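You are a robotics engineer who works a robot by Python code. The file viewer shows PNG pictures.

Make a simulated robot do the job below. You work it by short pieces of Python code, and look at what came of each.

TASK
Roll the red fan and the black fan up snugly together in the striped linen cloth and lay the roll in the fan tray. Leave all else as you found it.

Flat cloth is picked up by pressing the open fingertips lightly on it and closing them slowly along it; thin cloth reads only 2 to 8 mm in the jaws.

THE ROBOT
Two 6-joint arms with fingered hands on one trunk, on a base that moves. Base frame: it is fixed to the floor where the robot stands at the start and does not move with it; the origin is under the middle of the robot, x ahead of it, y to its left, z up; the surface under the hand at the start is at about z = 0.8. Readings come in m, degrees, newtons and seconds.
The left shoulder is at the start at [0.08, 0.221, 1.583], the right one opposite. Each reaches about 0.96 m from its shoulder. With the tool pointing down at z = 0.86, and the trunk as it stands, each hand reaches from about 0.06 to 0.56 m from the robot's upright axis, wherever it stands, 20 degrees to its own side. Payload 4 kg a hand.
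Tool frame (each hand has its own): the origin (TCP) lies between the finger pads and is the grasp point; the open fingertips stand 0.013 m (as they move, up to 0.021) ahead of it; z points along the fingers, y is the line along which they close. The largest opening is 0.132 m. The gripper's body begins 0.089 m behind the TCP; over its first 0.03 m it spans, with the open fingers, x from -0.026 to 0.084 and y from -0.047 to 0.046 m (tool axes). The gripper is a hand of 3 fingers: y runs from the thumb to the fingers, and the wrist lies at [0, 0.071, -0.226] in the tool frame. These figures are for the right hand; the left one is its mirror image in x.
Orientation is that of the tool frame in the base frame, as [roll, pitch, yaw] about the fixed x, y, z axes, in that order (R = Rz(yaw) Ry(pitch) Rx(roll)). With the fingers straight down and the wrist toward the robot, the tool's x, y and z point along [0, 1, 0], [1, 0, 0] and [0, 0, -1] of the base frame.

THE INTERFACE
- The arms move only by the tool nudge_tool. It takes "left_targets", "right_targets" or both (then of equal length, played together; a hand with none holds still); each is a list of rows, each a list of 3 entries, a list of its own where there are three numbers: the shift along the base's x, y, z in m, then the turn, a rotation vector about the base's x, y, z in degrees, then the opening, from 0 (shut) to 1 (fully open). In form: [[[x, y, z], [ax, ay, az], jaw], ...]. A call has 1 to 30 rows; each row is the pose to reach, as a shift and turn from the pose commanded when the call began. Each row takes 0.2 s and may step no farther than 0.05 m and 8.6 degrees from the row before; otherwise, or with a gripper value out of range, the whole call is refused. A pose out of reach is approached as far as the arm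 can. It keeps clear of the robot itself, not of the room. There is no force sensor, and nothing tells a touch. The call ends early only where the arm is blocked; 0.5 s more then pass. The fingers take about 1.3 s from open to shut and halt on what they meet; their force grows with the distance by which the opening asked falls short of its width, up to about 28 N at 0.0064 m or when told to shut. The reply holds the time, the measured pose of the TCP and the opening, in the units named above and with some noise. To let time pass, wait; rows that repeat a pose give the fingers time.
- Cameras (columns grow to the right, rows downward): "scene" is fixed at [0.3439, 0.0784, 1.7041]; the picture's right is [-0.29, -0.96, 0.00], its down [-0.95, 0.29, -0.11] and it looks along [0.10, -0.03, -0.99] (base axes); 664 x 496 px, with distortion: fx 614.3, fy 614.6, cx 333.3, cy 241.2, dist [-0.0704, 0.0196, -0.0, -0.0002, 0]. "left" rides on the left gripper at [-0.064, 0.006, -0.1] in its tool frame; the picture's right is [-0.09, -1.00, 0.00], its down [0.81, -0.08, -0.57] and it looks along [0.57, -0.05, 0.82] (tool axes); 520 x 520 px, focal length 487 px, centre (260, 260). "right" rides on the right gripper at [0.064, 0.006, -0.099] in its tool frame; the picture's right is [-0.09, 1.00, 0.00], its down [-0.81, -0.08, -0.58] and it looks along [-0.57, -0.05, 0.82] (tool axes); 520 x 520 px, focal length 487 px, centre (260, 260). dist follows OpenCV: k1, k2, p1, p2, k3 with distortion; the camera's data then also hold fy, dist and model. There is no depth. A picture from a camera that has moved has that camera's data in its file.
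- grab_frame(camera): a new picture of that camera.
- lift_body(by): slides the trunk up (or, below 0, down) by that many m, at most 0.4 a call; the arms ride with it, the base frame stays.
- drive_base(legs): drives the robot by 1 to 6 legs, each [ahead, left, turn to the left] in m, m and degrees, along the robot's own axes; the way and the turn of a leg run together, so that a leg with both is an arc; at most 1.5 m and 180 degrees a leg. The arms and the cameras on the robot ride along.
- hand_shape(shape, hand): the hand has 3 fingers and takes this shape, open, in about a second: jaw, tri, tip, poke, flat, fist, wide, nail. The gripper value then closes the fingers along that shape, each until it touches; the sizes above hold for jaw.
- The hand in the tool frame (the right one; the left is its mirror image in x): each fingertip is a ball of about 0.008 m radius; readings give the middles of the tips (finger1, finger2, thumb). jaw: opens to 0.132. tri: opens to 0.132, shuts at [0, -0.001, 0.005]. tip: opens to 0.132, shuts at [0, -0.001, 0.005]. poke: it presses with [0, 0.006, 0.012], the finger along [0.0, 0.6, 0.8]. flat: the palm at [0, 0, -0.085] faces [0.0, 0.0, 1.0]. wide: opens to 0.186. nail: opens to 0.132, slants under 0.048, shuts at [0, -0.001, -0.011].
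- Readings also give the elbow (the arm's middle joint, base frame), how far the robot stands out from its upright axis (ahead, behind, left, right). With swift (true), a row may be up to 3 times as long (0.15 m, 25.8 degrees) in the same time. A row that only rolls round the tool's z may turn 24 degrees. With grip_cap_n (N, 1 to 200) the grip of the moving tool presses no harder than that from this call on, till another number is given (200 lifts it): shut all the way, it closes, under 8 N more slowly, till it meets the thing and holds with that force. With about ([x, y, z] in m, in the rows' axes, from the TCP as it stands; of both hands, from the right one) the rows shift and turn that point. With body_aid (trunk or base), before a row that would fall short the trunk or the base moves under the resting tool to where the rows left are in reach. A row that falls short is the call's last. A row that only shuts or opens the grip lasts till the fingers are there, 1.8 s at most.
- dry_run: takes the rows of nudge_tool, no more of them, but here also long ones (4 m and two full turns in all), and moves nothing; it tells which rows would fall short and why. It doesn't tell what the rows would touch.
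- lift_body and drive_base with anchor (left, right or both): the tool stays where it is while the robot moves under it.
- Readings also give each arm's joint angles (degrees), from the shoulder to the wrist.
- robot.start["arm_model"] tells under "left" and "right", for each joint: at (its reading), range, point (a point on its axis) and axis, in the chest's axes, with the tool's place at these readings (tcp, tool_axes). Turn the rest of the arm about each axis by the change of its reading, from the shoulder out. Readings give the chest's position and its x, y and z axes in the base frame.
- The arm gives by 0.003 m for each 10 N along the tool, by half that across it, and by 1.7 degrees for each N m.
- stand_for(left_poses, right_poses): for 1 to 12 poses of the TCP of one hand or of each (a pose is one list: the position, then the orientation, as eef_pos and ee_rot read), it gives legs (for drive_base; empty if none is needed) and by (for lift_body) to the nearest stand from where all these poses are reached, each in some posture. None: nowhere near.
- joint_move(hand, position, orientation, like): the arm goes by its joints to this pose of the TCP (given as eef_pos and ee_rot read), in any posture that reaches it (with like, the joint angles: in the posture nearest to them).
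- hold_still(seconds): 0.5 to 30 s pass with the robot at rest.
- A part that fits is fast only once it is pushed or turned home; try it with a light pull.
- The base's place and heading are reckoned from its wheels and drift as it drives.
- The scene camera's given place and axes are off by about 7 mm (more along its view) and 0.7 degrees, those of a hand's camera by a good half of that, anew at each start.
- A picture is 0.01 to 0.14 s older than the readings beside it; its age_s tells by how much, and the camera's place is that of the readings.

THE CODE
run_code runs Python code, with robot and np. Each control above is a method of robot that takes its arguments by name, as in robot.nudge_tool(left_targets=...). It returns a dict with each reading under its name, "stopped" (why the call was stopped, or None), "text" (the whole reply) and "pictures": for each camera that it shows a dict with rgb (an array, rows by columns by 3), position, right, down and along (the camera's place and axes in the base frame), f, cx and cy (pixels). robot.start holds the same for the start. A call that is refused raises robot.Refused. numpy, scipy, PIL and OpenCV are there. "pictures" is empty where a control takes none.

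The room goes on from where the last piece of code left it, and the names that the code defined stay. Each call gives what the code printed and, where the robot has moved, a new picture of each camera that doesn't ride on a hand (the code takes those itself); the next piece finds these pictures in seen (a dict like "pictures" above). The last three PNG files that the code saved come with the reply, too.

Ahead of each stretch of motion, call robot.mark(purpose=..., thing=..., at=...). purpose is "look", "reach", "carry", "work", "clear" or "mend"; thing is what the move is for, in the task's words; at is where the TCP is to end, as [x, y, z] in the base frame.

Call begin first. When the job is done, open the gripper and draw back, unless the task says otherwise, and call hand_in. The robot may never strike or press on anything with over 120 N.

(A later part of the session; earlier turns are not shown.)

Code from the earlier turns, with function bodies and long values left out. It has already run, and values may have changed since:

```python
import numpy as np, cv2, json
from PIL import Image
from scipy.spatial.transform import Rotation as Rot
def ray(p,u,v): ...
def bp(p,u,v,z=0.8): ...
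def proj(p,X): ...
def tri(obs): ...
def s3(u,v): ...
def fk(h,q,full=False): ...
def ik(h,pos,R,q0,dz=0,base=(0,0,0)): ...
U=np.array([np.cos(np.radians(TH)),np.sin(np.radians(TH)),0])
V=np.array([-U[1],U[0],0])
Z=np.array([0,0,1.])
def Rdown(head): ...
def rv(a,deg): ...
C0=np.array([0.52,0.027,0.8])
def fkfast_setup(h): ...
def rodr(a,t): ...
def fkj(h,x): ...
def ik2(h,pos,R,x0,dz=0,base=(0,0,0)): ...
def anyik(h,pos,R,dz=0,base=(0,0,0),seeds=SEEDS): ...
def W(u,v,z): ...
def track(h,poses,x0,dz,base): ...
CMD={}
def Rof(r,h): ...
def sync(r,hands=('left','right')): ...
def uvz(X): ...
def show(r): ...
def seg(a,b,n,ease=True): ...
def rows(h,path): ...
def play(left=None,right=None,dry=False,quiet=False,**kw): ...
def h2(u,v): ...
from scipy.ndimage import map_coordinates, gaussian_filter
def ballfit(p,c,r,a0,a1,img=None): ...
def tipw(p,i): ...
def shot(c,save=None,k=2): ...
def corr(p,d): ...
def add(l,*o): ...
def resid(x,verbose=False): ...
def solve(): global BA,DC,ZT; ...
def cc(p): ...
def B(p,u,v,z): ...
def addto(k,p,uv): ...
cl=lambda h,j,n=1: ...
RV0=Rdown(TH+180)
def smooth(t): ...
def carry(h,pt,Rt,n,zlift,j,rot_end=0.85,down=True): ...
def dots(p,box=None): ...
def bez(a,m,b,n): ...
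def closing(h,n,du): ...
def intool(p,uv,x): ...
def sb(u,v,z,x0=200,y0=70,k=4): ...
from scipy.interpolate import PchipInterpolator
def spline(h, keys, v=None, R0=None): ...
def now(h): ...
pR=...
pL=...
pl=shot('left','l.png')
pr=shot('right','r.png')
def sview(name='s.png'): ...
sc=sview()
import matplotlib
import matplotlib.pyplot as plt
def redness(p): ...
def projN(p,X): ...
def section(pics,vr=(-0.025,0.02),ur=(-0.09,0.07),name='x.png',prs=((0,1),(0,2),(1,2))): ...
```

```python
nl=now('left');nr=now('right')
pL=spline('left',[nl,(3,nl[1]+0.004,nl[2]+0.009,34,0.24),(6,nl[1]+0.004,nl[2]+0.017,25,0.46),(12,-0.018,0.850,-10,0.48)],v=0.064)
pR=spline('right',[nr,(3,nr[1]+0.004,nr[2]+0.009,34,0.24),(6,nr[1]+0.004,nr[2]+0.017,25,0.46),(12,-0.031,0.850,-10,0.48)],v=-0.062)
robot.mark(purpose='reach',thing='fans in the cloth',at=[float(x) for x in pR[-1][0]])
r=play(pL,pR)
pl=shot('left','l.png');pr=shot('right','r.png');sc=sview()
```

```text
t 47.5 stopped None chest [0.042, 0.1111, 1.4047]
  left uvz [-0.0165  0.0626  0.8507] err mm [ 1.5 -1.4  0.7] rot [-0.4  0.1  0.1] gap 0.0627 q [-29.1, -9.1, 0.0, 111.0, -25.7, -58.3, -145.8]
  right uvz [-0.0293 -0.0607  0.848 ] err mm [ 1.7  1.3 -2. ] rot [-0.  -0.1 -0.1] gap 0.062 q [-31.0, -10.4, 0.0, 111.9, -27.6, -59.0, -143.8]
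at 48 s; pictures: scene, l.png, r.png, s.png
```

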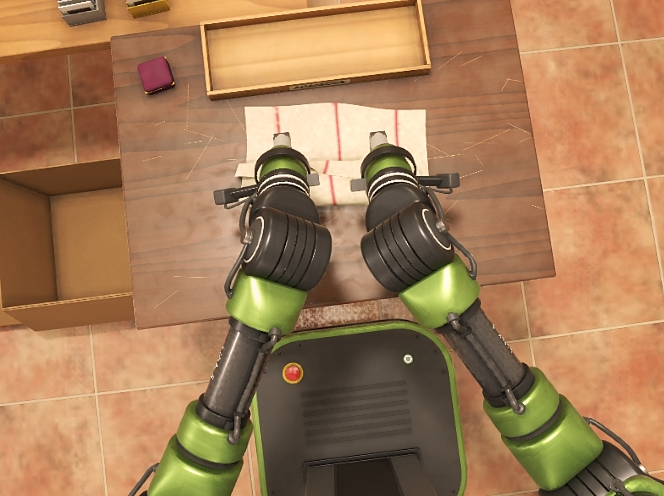

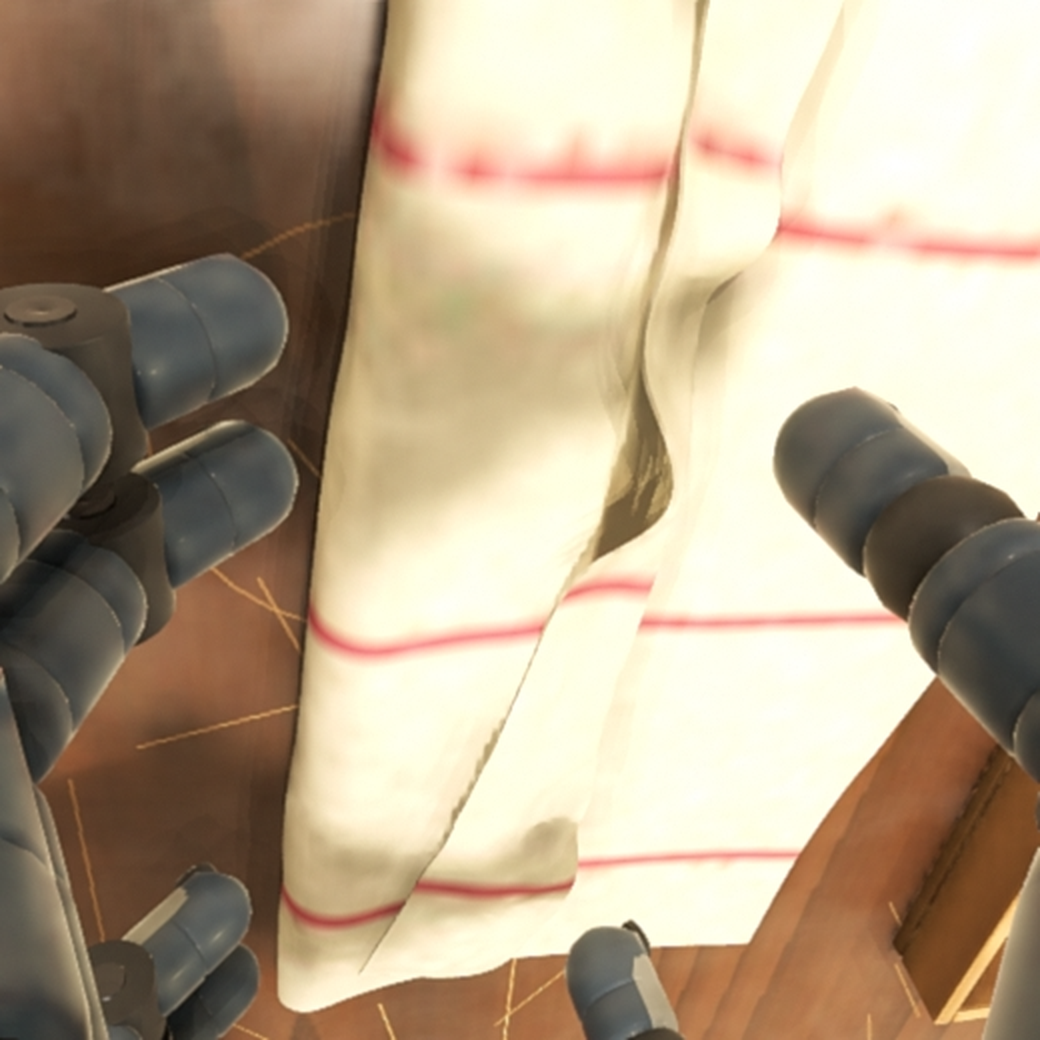

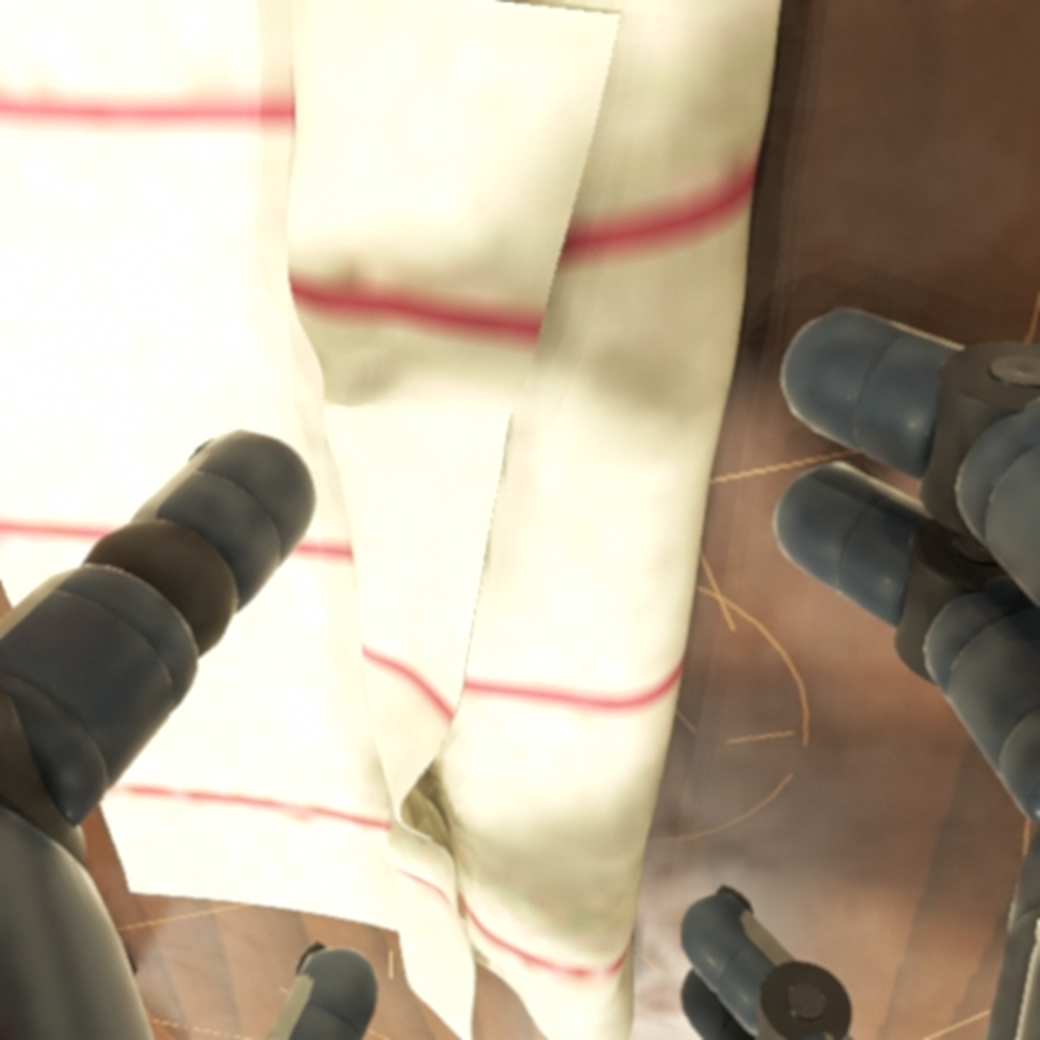

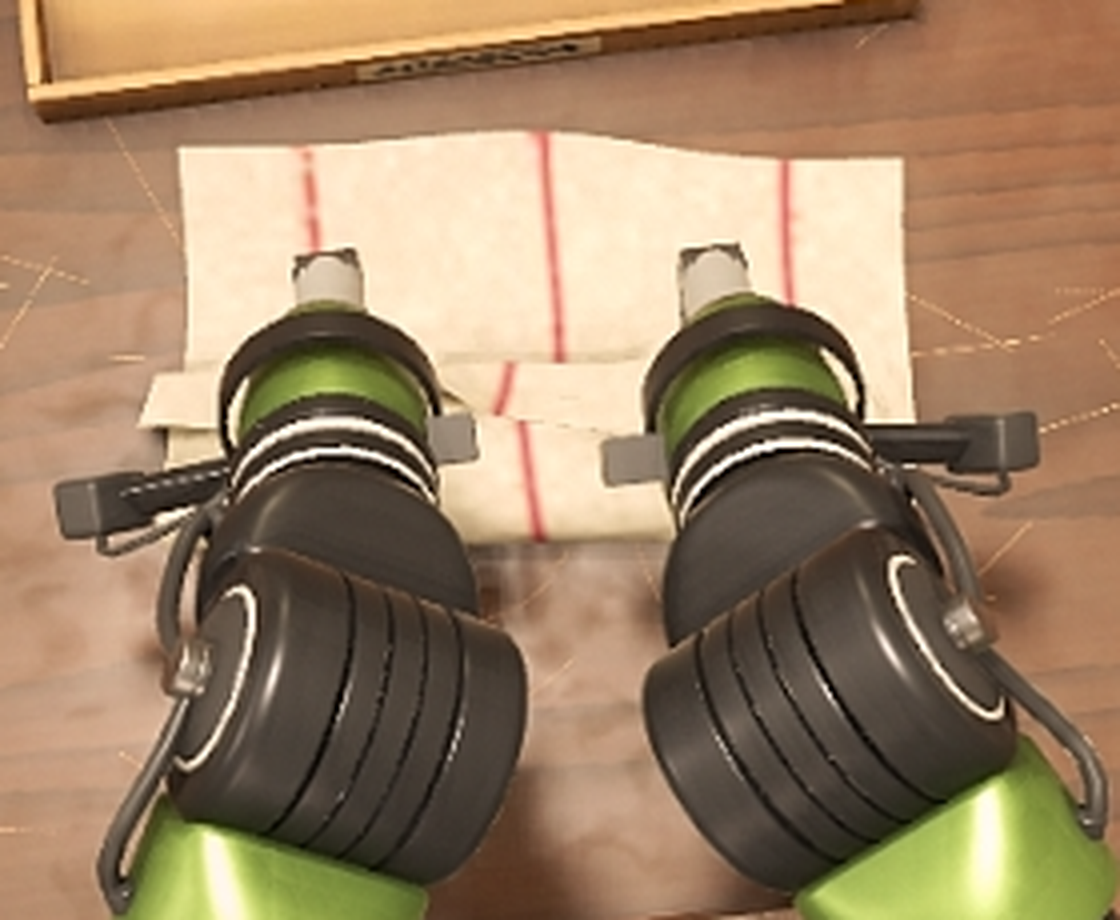

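```python
PL10,PR10,S10=pl,pr,sc
def sect3(pl,pr,ur=(-0.09,0.07),name='x.png'):
    ims=[]
    for vr in ((0.07,0.115),(-0.025,0.025),(-0.115,-0.065)):
        section([pl,pr],vr,ur,'/tmp/t.png',((0,1),)); ims.append(np.array(Image.open('/tmp/t.png')))
    Image.fromarray(np.vstack(ims)).save(name)
sect3(pl,pr)
print('near sil L',[uvz(B(PL10,*d,0.810)) for d in [(378,110),(352,270),(318,500),(309,610),(284,880)]])
print('near sil R',[uvz(B(PR10,*d,0.810)) for d in [(757,180),(738,350),(710,480),(684,670),(632,930)]])
print('fold L',[uvz(B(PL10,*d,0.808)) for d in [(782,200),(706,300),(690,500),(645,620),(577,860)]])
print('fold R',[uvz(B(PR10,*d,0.808)) for d in [(295,110),(290,270),(328,410),(353,550),(363,650),(392,830)]])
print('far edge',[sb(*d,0.802) for d in [(179,147),(305,148),(543,131),(786,160),(903,158)]])
```

```text
near sil L [array([-0.0327,  0.0919,  0.81  ]), array([-0.0363,  0.069 ,  0.81  ]), array([-0.0424,  0.027 ,  0.81  ]), array([-0.0447,  0.0015,  0.81  ]), array([-0.0531, -0.0843,  0.81  ])]
near sil R [array([-0.0553, -0.0882,  0.81  ]), array([-0.0537, -0.0619,  0.81  ]), array([-0.05  , -0.0374,  0.81  ]), array([-0.0459,  0.008 ,  0.81  ]), array([-0.0335,  0.1008,  0.81  ])]
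fold L [array([0.0303, 0.0814, 0.808 ]), array([0.0214, 0.0645, 0.808 ]), array([0.0272, 0.0237, 0.808 ]), array([ 0.0237, -0.0071,  0.808 ]), array([ 0.0204, -0.0908,  0.808 ])]
fold R [array([ 0.0126, -0.1005,  0.808 ]), array([ 0.0193, -0.0757,  0.808 ]), array([ 0.0182, -0.0494,  0.808 ]), array([ 0.0196, -0.0177,  0.808 ]), array([0.0227, 0.0096, 0.808 ]), array([0.0267, 0.0715, 0.808 ])]
far edge [array([0.1183, 0.1188, 0.802 ]), array([0.1122, 0.072 , 0.802 ]), array([ 0.1082, -0.0167,  0.802 ]), array([ 0.0866, -0.1051,  0.802 ]), array([ 0.0824, -0.1484,  0.802 ])]
at 48 s; pictures: t.png, x.png
```

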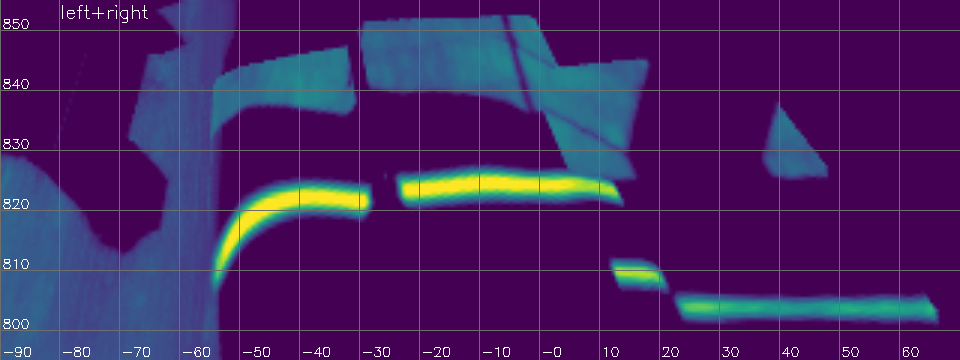

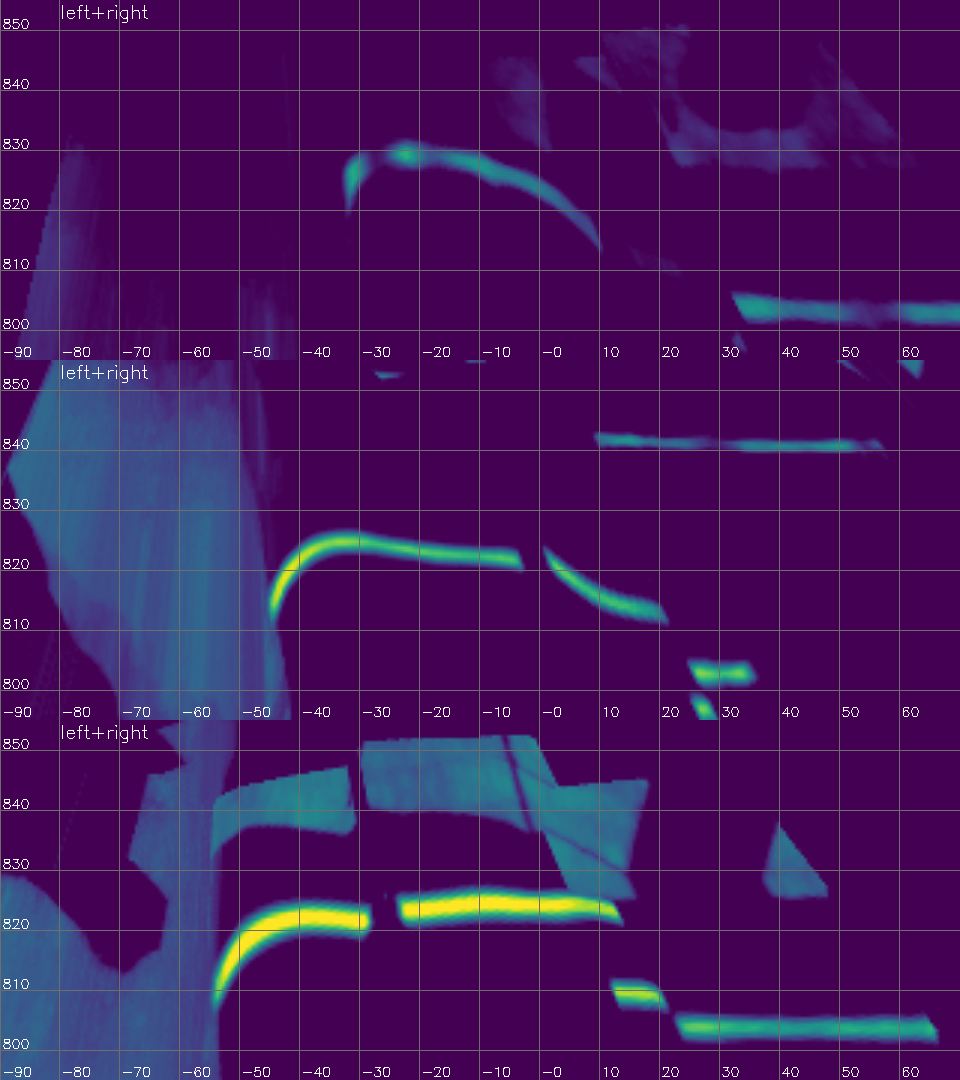

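```python
print('thumb',intool(PR10,(255,490),0),intool(PR10,(165,570),0),intool(PR10,(10,745),0.0))
YAW=-3.0
def frame(yaw): return rv(Z,yaw)@V, rv(Z,yaw)@RV0
def spline(h,keys,v=None,yaw=None):
    K=np.array(keys,float); f=PchipInterpolator(K[:,0],K[:,1:]); n=int(K[-1,0]); v0=uvz(CMD[h][0])[1]; v=v0 if v is None else v
    y0=YW[h]; y1=y0 if yaw is None else yaw; out=[]
    for i,x in enumerate(f(np.arange(1,n+1))):
        s=smooth((i+1)/n); out.append([W(x[0],v0+(v-v0)*s,x[1]),rv(Z,y0+(y1-y0)*s)@rv(V,x[2])@RV0,x[3]])
    YN[h]=y1
    return out
YW={'left':0.,'right':0.}; YN=dict(YW)
def now(h):
    p=uvz(CMD[h][0]); t=np.degrees(Rot.from_matrix(rv(Z,-YW[h])@CMD[h][1]@RV0.T).as_rotvec())@V; return (0,p[0],p[2],t,CMD[h][2])
def go(pL=None,pR=None,**kw):
    r=play(pL,pR,**kw)
    if not kw.get('dry'):
        if pL: YW['left']=YN['left']
        if pR: YW['right']=YN['right']
    return r
G=0.1318
pL=spline('left',[now('left'),(3,-0.0155,0.834,-4,0.054/G),(7,-0.0155,0.8172,-3,0.053/G)],yaw=-3)
pR=spline('right',[now('right'),(3,-0.0235,0.834,-4,0.070/G),(7,-0.0235,0.8185,-3,0.069/G)],yaw=-3)
robot.mark(purpose='reach',thing='fans in the cloth',at=[float(x) for x in pR[-1][0]])
r=go(pL,pR)
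print(r['left_fingertips'],r['right_fingertips'])
pl=shot('left','l.png');pr=shot('right','r.png')
```

```text
thumb [ 0.     -0.0405  0.0042] [ 0.     -0.048  -0.0128] [ 0.     -0.0555 -0.0406]
t 49.5 stopped None chest [0.0424, 0.1111, 1.4047]
  left uvz [-0.016   0.0637  0.8167] err mm [-0.5 -0.3 -0.5] rot [-0.1 -0.1  0.2] gap 0.0527 q [-26.4, -5.8, 0.0, 104.3, -18.4, -59.0, -152.7]
  right uvz [-0.0232 -0.0606  0.8173] err mm [ 0.3  1.4 -1.2] rot [ 0.2 -0.1  0.2] gap 0.07 q [-28.7, -6.0, 0.0, 104.5, -23.8, -62.0, -144.0]
[[-0.0122, 0.0348, 0.0053], [0.0119, 0.0338, 0.0051], [-0.0002, -0.0348, 0.004]] [[0.0123, 0.043, 0.0056], [-0.0121, 0.0422, 0.0054], [-0.0004, -0.0431, 0.006]]
at 49 s; pictures: scene, l.png, r.png
```

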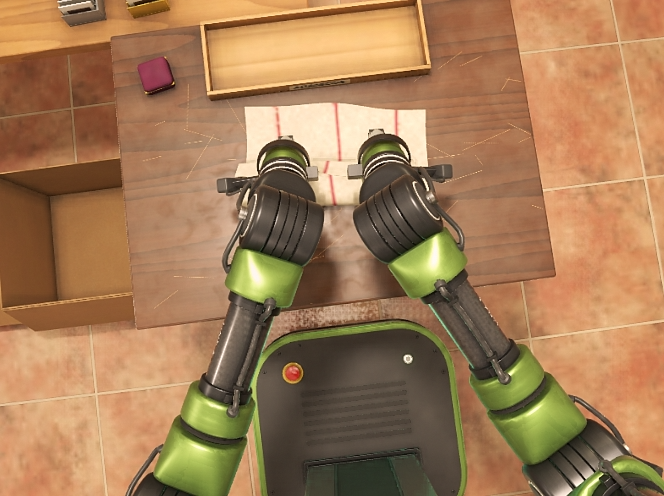

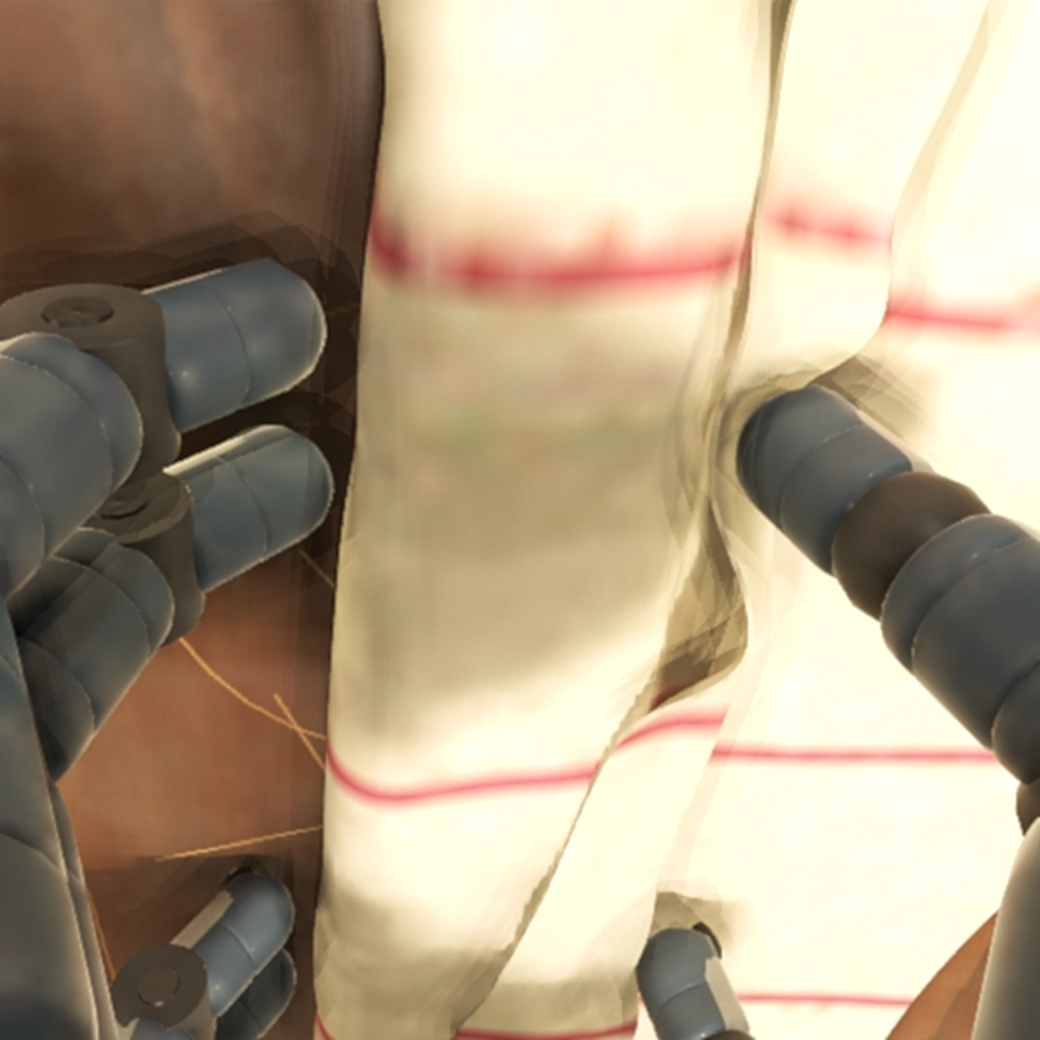

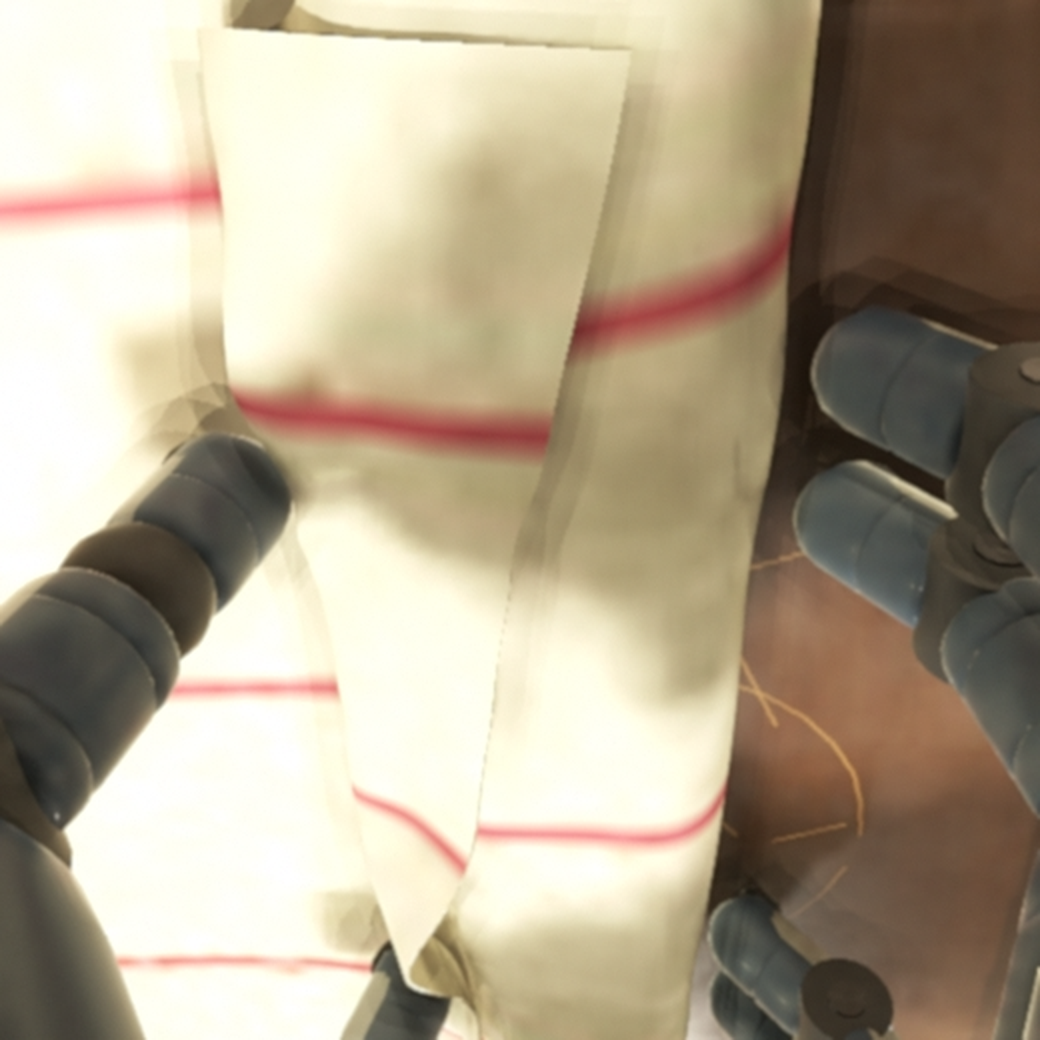

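```python
pL=spline('left',[now('left'),(6,-0.0185,0.8172,-3,0.030/G),(8,-0.0185,0.8172,-3,0.0),(9,-0.0185,0.8172,-3,0.0)])
pR=spline('right',[now('right'),(6,-0.0300,0.8180,-3,0.037/G),(8,-0.0300,0.8180,-3,0.0),(9,-0.0300,0.8180,-3,0.0)])
robot.mark(purpose='work',thing='fans in the cloth',at=[float(x) for x in pR[-1][0]])
r=go(pL,pR,grip_cap_n=18)
print(r['left_fingertips'],r['right_fingertips'])
pl=shot('left','l.png');pr=shot('right','r.png'); sect3(pl,pr)
```

```text
t 53.2 stopped None chest [0.0424, 0.1111, 1.4047]
  left uvz [-0.0178  0.0614  0.8174] err mm [ 0.7 -2.6  0.2] rot [-0.1 -0.2  0.1] gap 0.0077 q [-26.6, -6.2, 0.0, 104.7, -18.6, -59.1, -152.4]
  right uvz [-0.0292 -0.0609  0.8173] err mm [ 0.8  1.1 -0.7] rot [ 0.1 -0.1  0.2] gap 0.0067 q [-29.2, -6.8, 0.0, 105.2, -24.2, -62.1, -143.4]
[[-0.0116, 0.0068, 0.0029], [0.012, 0.007, 0.0037], [-0.0001, -0.0043, -0.0003]] [[0.0123, 0.0078, 0.0029], [-0.0123, 0.0059, 0.0025], [-0.0001, -0.0033, 0.0]]
at 53 s; pictures: scene, r.png, t.png, x.png
```

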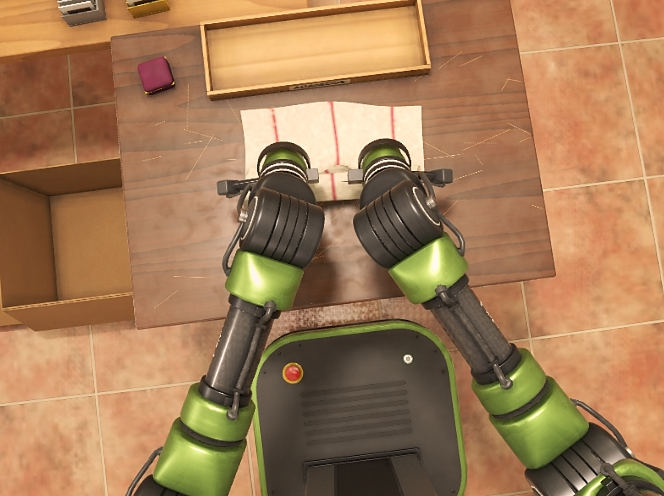

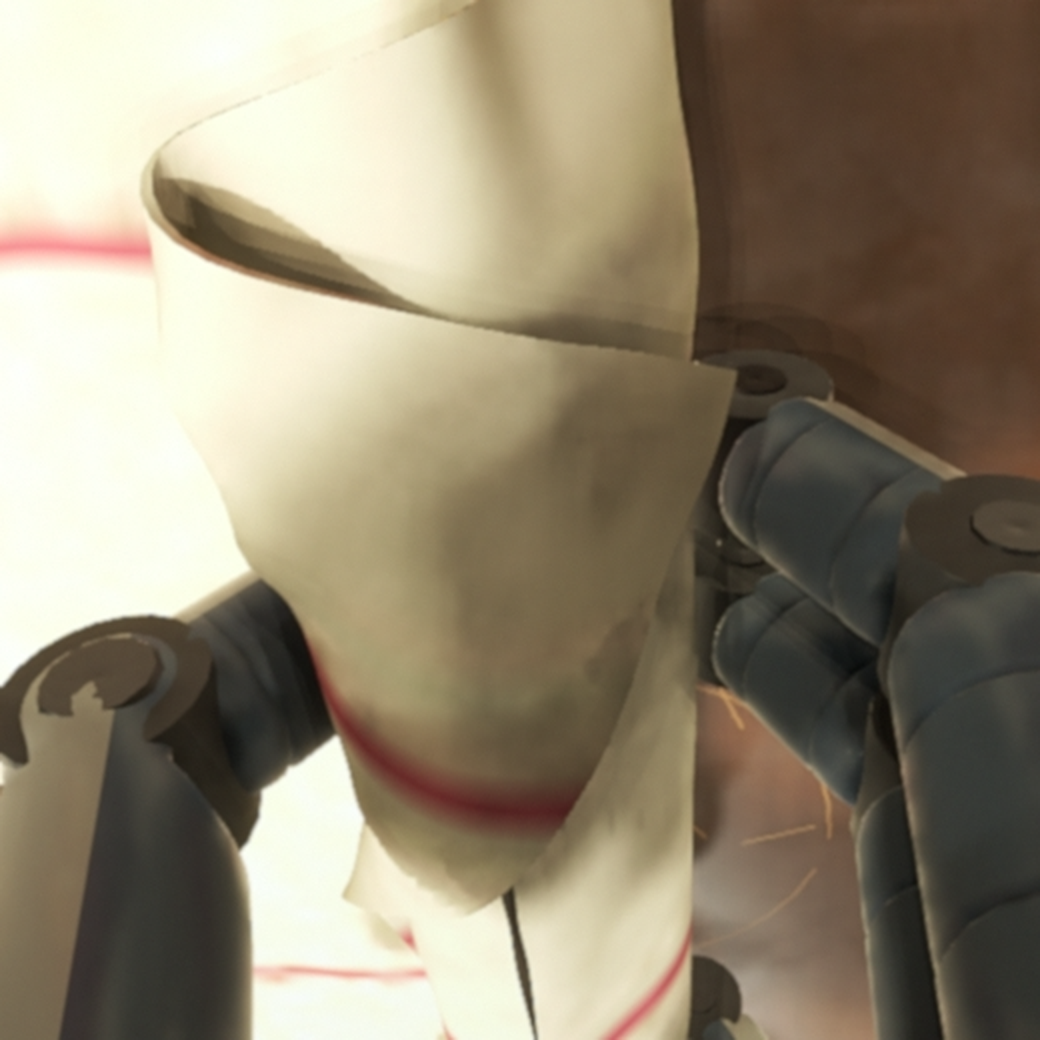

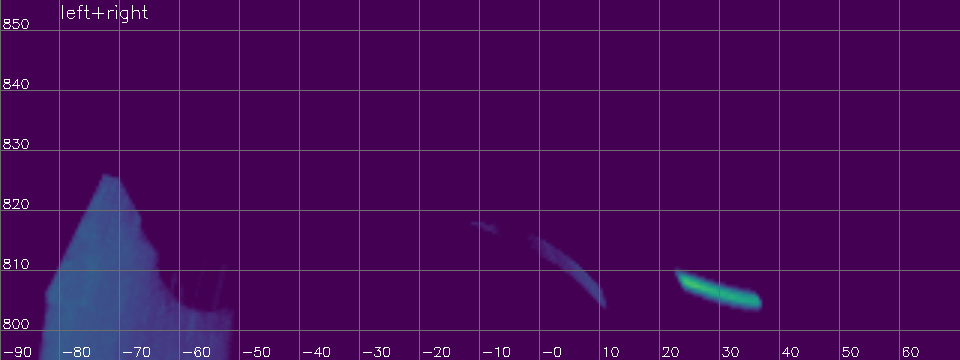

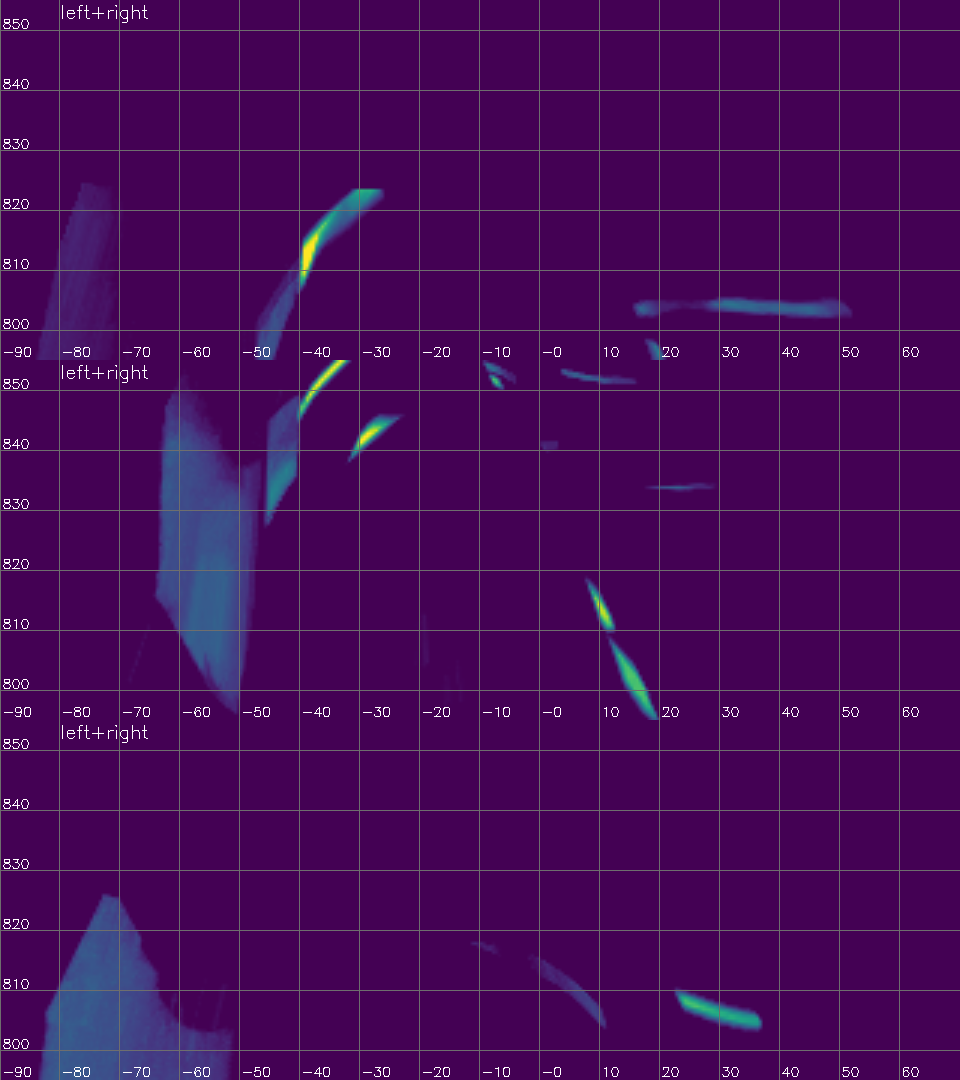

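```python
PL11,PR11=pl,pr
Image.fromarray(pl['rgb']).resize((1040,1040),Image.LANCZOS).save('l.png')
S11=sview()
import os
if os.path.exists('/tmp/t.png'): os.remove('/tmp/t.png')
```

```text
at 53 s; pictures: l.png, s.png
```

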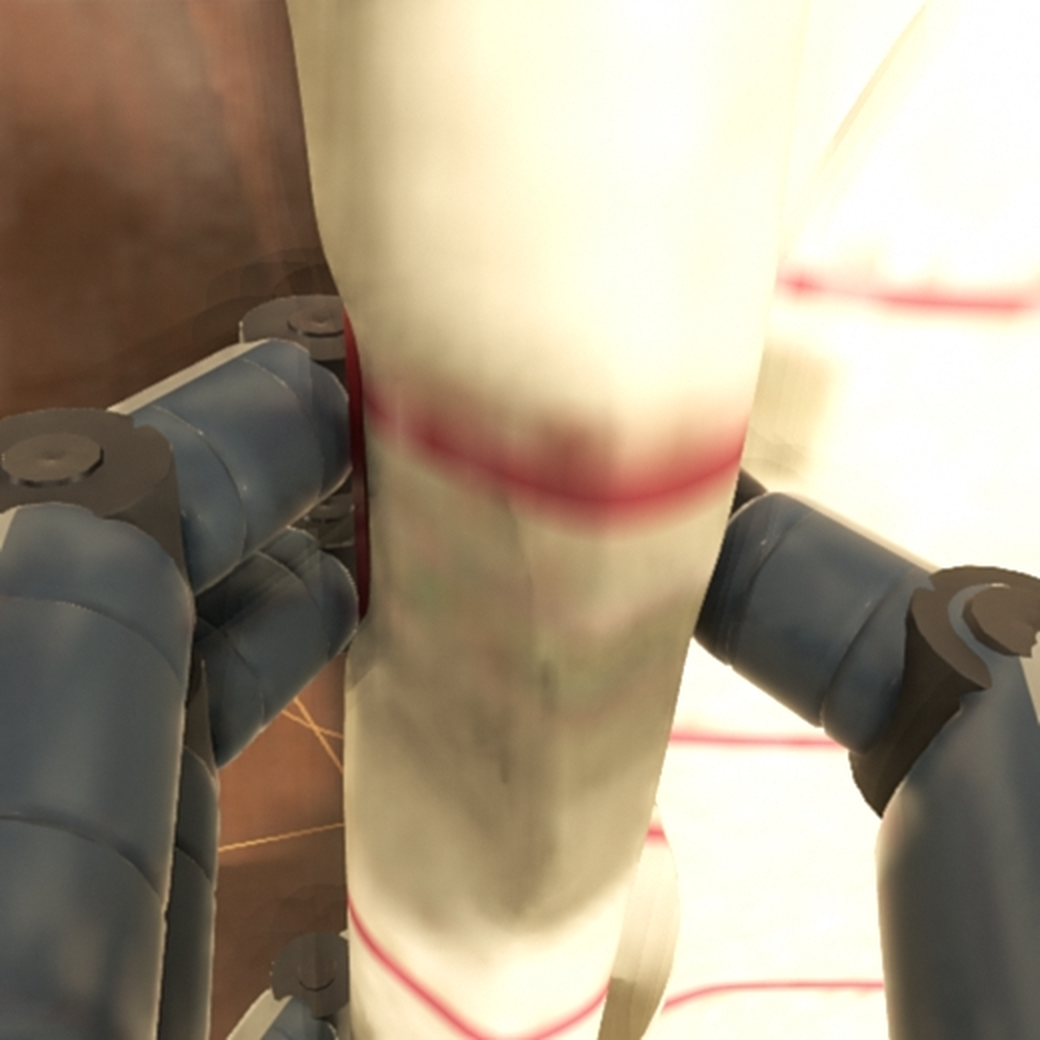

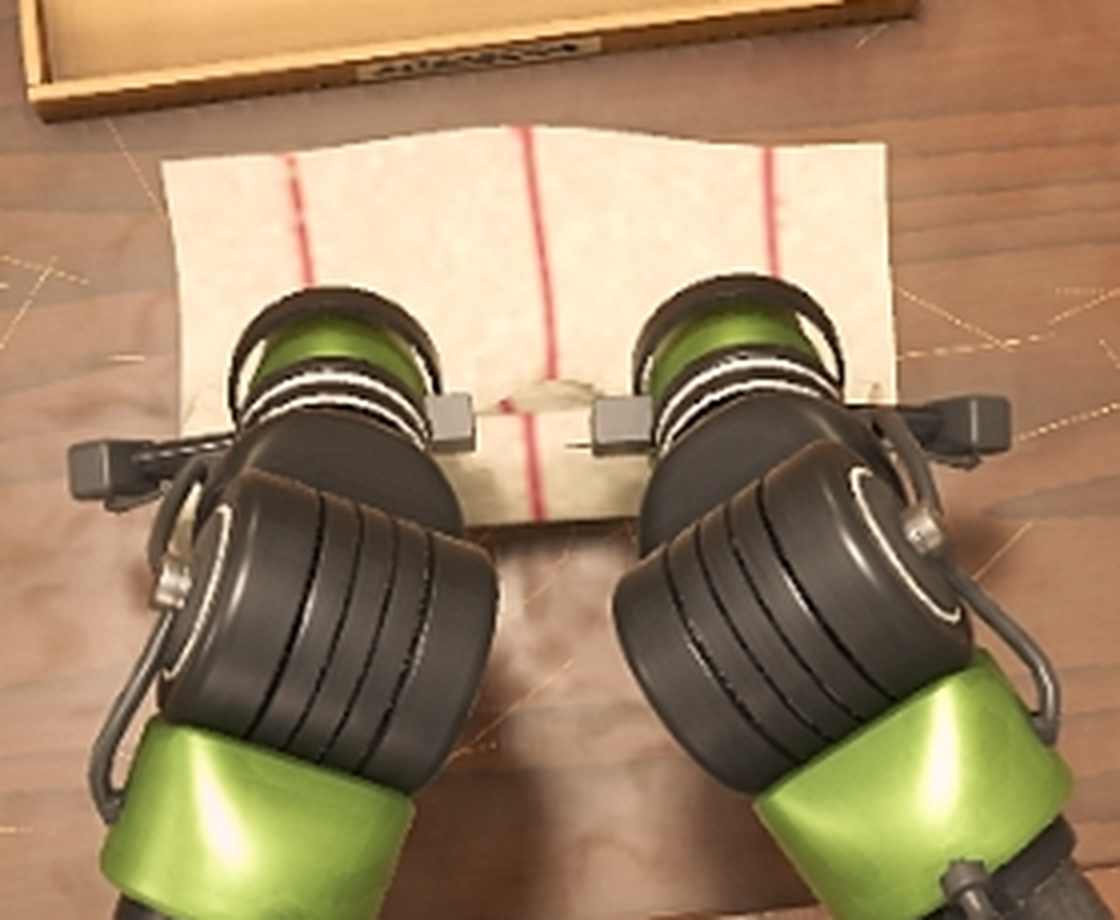

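```python
def sec_img(pa,pb,vr,ur=(-0.09,0.07),zr=(0.795,0.875),k=3,label=''):
    us=np.arange(ur[0],ur[1],0.0005); zs=np.arange(zr[0],zr[1],0.0005); vs=np.arange(vr[0],vr[1],0.0005)
    Gd=np.stack(np.meshgrid(us,vs,zs,indexing='ij'),-1); X=np.array([C0[0],C0[1],0])+Gd[...,:1]*U+Gd[...,1:2]*V+Gd[...,2:]*Z
    sc=[]
    for p in (pa,pb):
        x,y=projN(cc(p),X.reshape(-1,3)); sc.append(map_coordinates(redness(p),[y,x],order=1).reshape(Gd.shape[:3]))
    m=np.minimum(*sc).max(1).T[::-1]; im=cv2.applyColorMap((np.clip((m-0.08)/0.32,0,1)*255).astype(np.uint8),cv2.COLORMAP_VIRIDIS)[:,:,::-1]
    im=cv2.resize(im,None,fx=k,fy=k,interpolation=cv2.INTER_LINEAR).copy()
    for u in np.arange(np.ceil(ur[0]*100)/100,ur[1],0.01):
        xx=int((u-ur[0])/0.0005*k); cv2.line(im,(xx,0),(xx,im.shape[0]),(110,110,110),1); cv2.putText(im,f'{u*1000:.0f}',(xx+2,im.shape[0]-4),0,0.45,(255,255,255),1)
    for z in np.arange(0.80,zr[1],0.01):
        yy=im.shape[0]-int((z-zr[0])/0.0005*k); cv2.line(im,(0,yy),(im.shape[1],yy),(110,110,110),1); cv2.putText(im,f'{z*1000:.0f}',(2,yy-2),0,0.45,(255,255,255),1)
    cv2.putText(im,f"{pa['cam']}+{pb['cam']} v{vr}",(60,18),0,0.6,(255,255,255),1); return im
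Image.fromarray(np.vstack([sec_img(PL11,S11,(-0.02,0.025)),sec_img(PR11,S11,(-0.02,0.025))])).save('x.png')
for nm,p,ds,v in (('L stripe',PL11,[(365,395),(440,445),(520,485),(600,505),(680,490),(740,460)],0.091),('R stripe',PR11,[(315,660),(360,740),(430,795),(520,815),(575,808)],-0.072),('L mid',PL11,[(350,905),(400,970),(490,1038),(560,1025),(607,990)],0.003)):
    out=[]
    for d in ds:
        o,dd=ray(cc(p),*h2(*d)); o2=uvz(o); d2=np.array([dd@U,dd@V,dd[2]]); out.append(np.round(1000*(o2+d2*(v-o2[1])/d2[1]))[[0,2]])
    print(nm,out)
```

```text
L stripe [array([-33., 856.]), array([-27., 863.]), array([-22., 868.]), array([-17., 870.]), array([-11., 868.]), array([ -6., 864.])]
R stripe [array([-13., 861.]), array([-19., 871.]), array([-25., 877.]), array([-32., 879.]), array([-36., 879.])]
L mid [array([-40., 843.]), array([-33., 852.]), array([-21., 861.]), array([-12., 860.]), array([ -6., 856.])]
at 53 s; pictures: x.png
```

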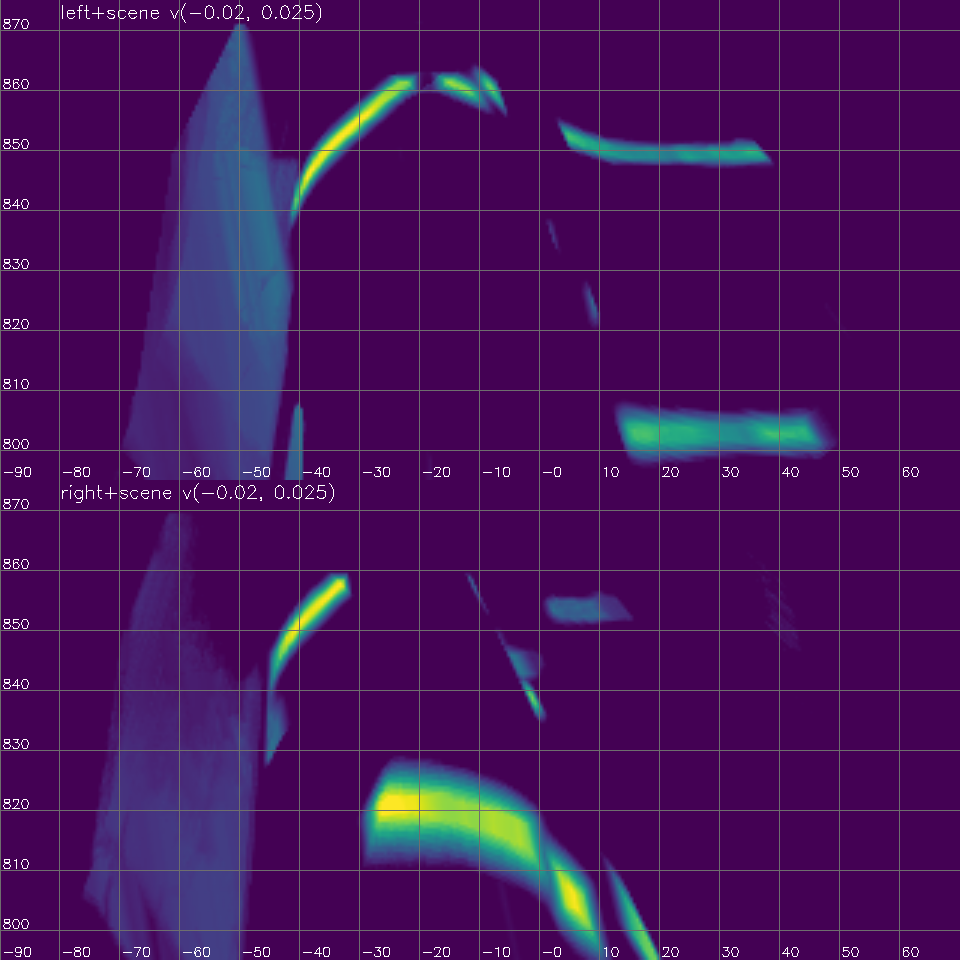

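```python
nl=now('left');nr=now('right')
robot.mark(purpose='mend',thing='fans in the cloth',at=[float(x) for x in CMD['right'][0]+0.015*U])
def opening(n0,gs,y0=0.007,z=None):
    return [n0]+[(i+1,n0[1]+(g/2+0.008-y0),n0[2] if z is None else z,n0[3],g/G) for i,g in enumerate(gs)]
gs=[0.004,0.008,0.012,0.016,0.020,0.024]
pL=spline('left',opening(nl,gs)); pR=spline('right',opening(nr,gs))
r=go(pL,pR)
print(r['left_fingertips'],r['right_fingertips'])
pl=shot('left','l.png');pr=shot('right','r.png'); sc=shot('scene')
def sect(pl,pr,sc=None,ur=(-0.09,0.07),zr=(0.795,0.86),name='x.png'):
    ims=[sec_img(pl,pr,vr,ur,zr) for vr in ((0.07,0.115),(-0.025,0.025),(-0.115,-0.065))]
    Image.fromarray(np.vstack(ims)).save(name)
sect(pl,pr)
```

```text
t 55.0 stopped None chest [0.0412, 0.1113, 1.4031]
  left uvz [-0.005   0.0626  0.8175] err mm [ 0.5 -1.4  0.3] rot [-0.1 -0.1  0.3] gap 0.0224 q [-25.6, -4.5, 0.0, 103.0, -17.9, -58.8, -153.5]
  right uvz [-0.0171 -0.0611  0.8163] err mm [-0.1  0.9 -1.7] rot [ 0.1 -0.1  0.2] gap 0.0241 q [-28.2, -5.3, 0.0, 103.7, -23.6, -61.7, -144.5]
[[-0.0121, 0.02, 0.0055], [0.0123, 0.0195, 0.0056], [-0.001, -0.0203, 0.0038]] [[0.0118, 0.0206, 0.0052], [-0.0125, 0.0196, 0.0047], [-0.0001, -0.0208, 0.0037]]
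at 55 s; pictures: scene, l.png, r.png, x.png
```

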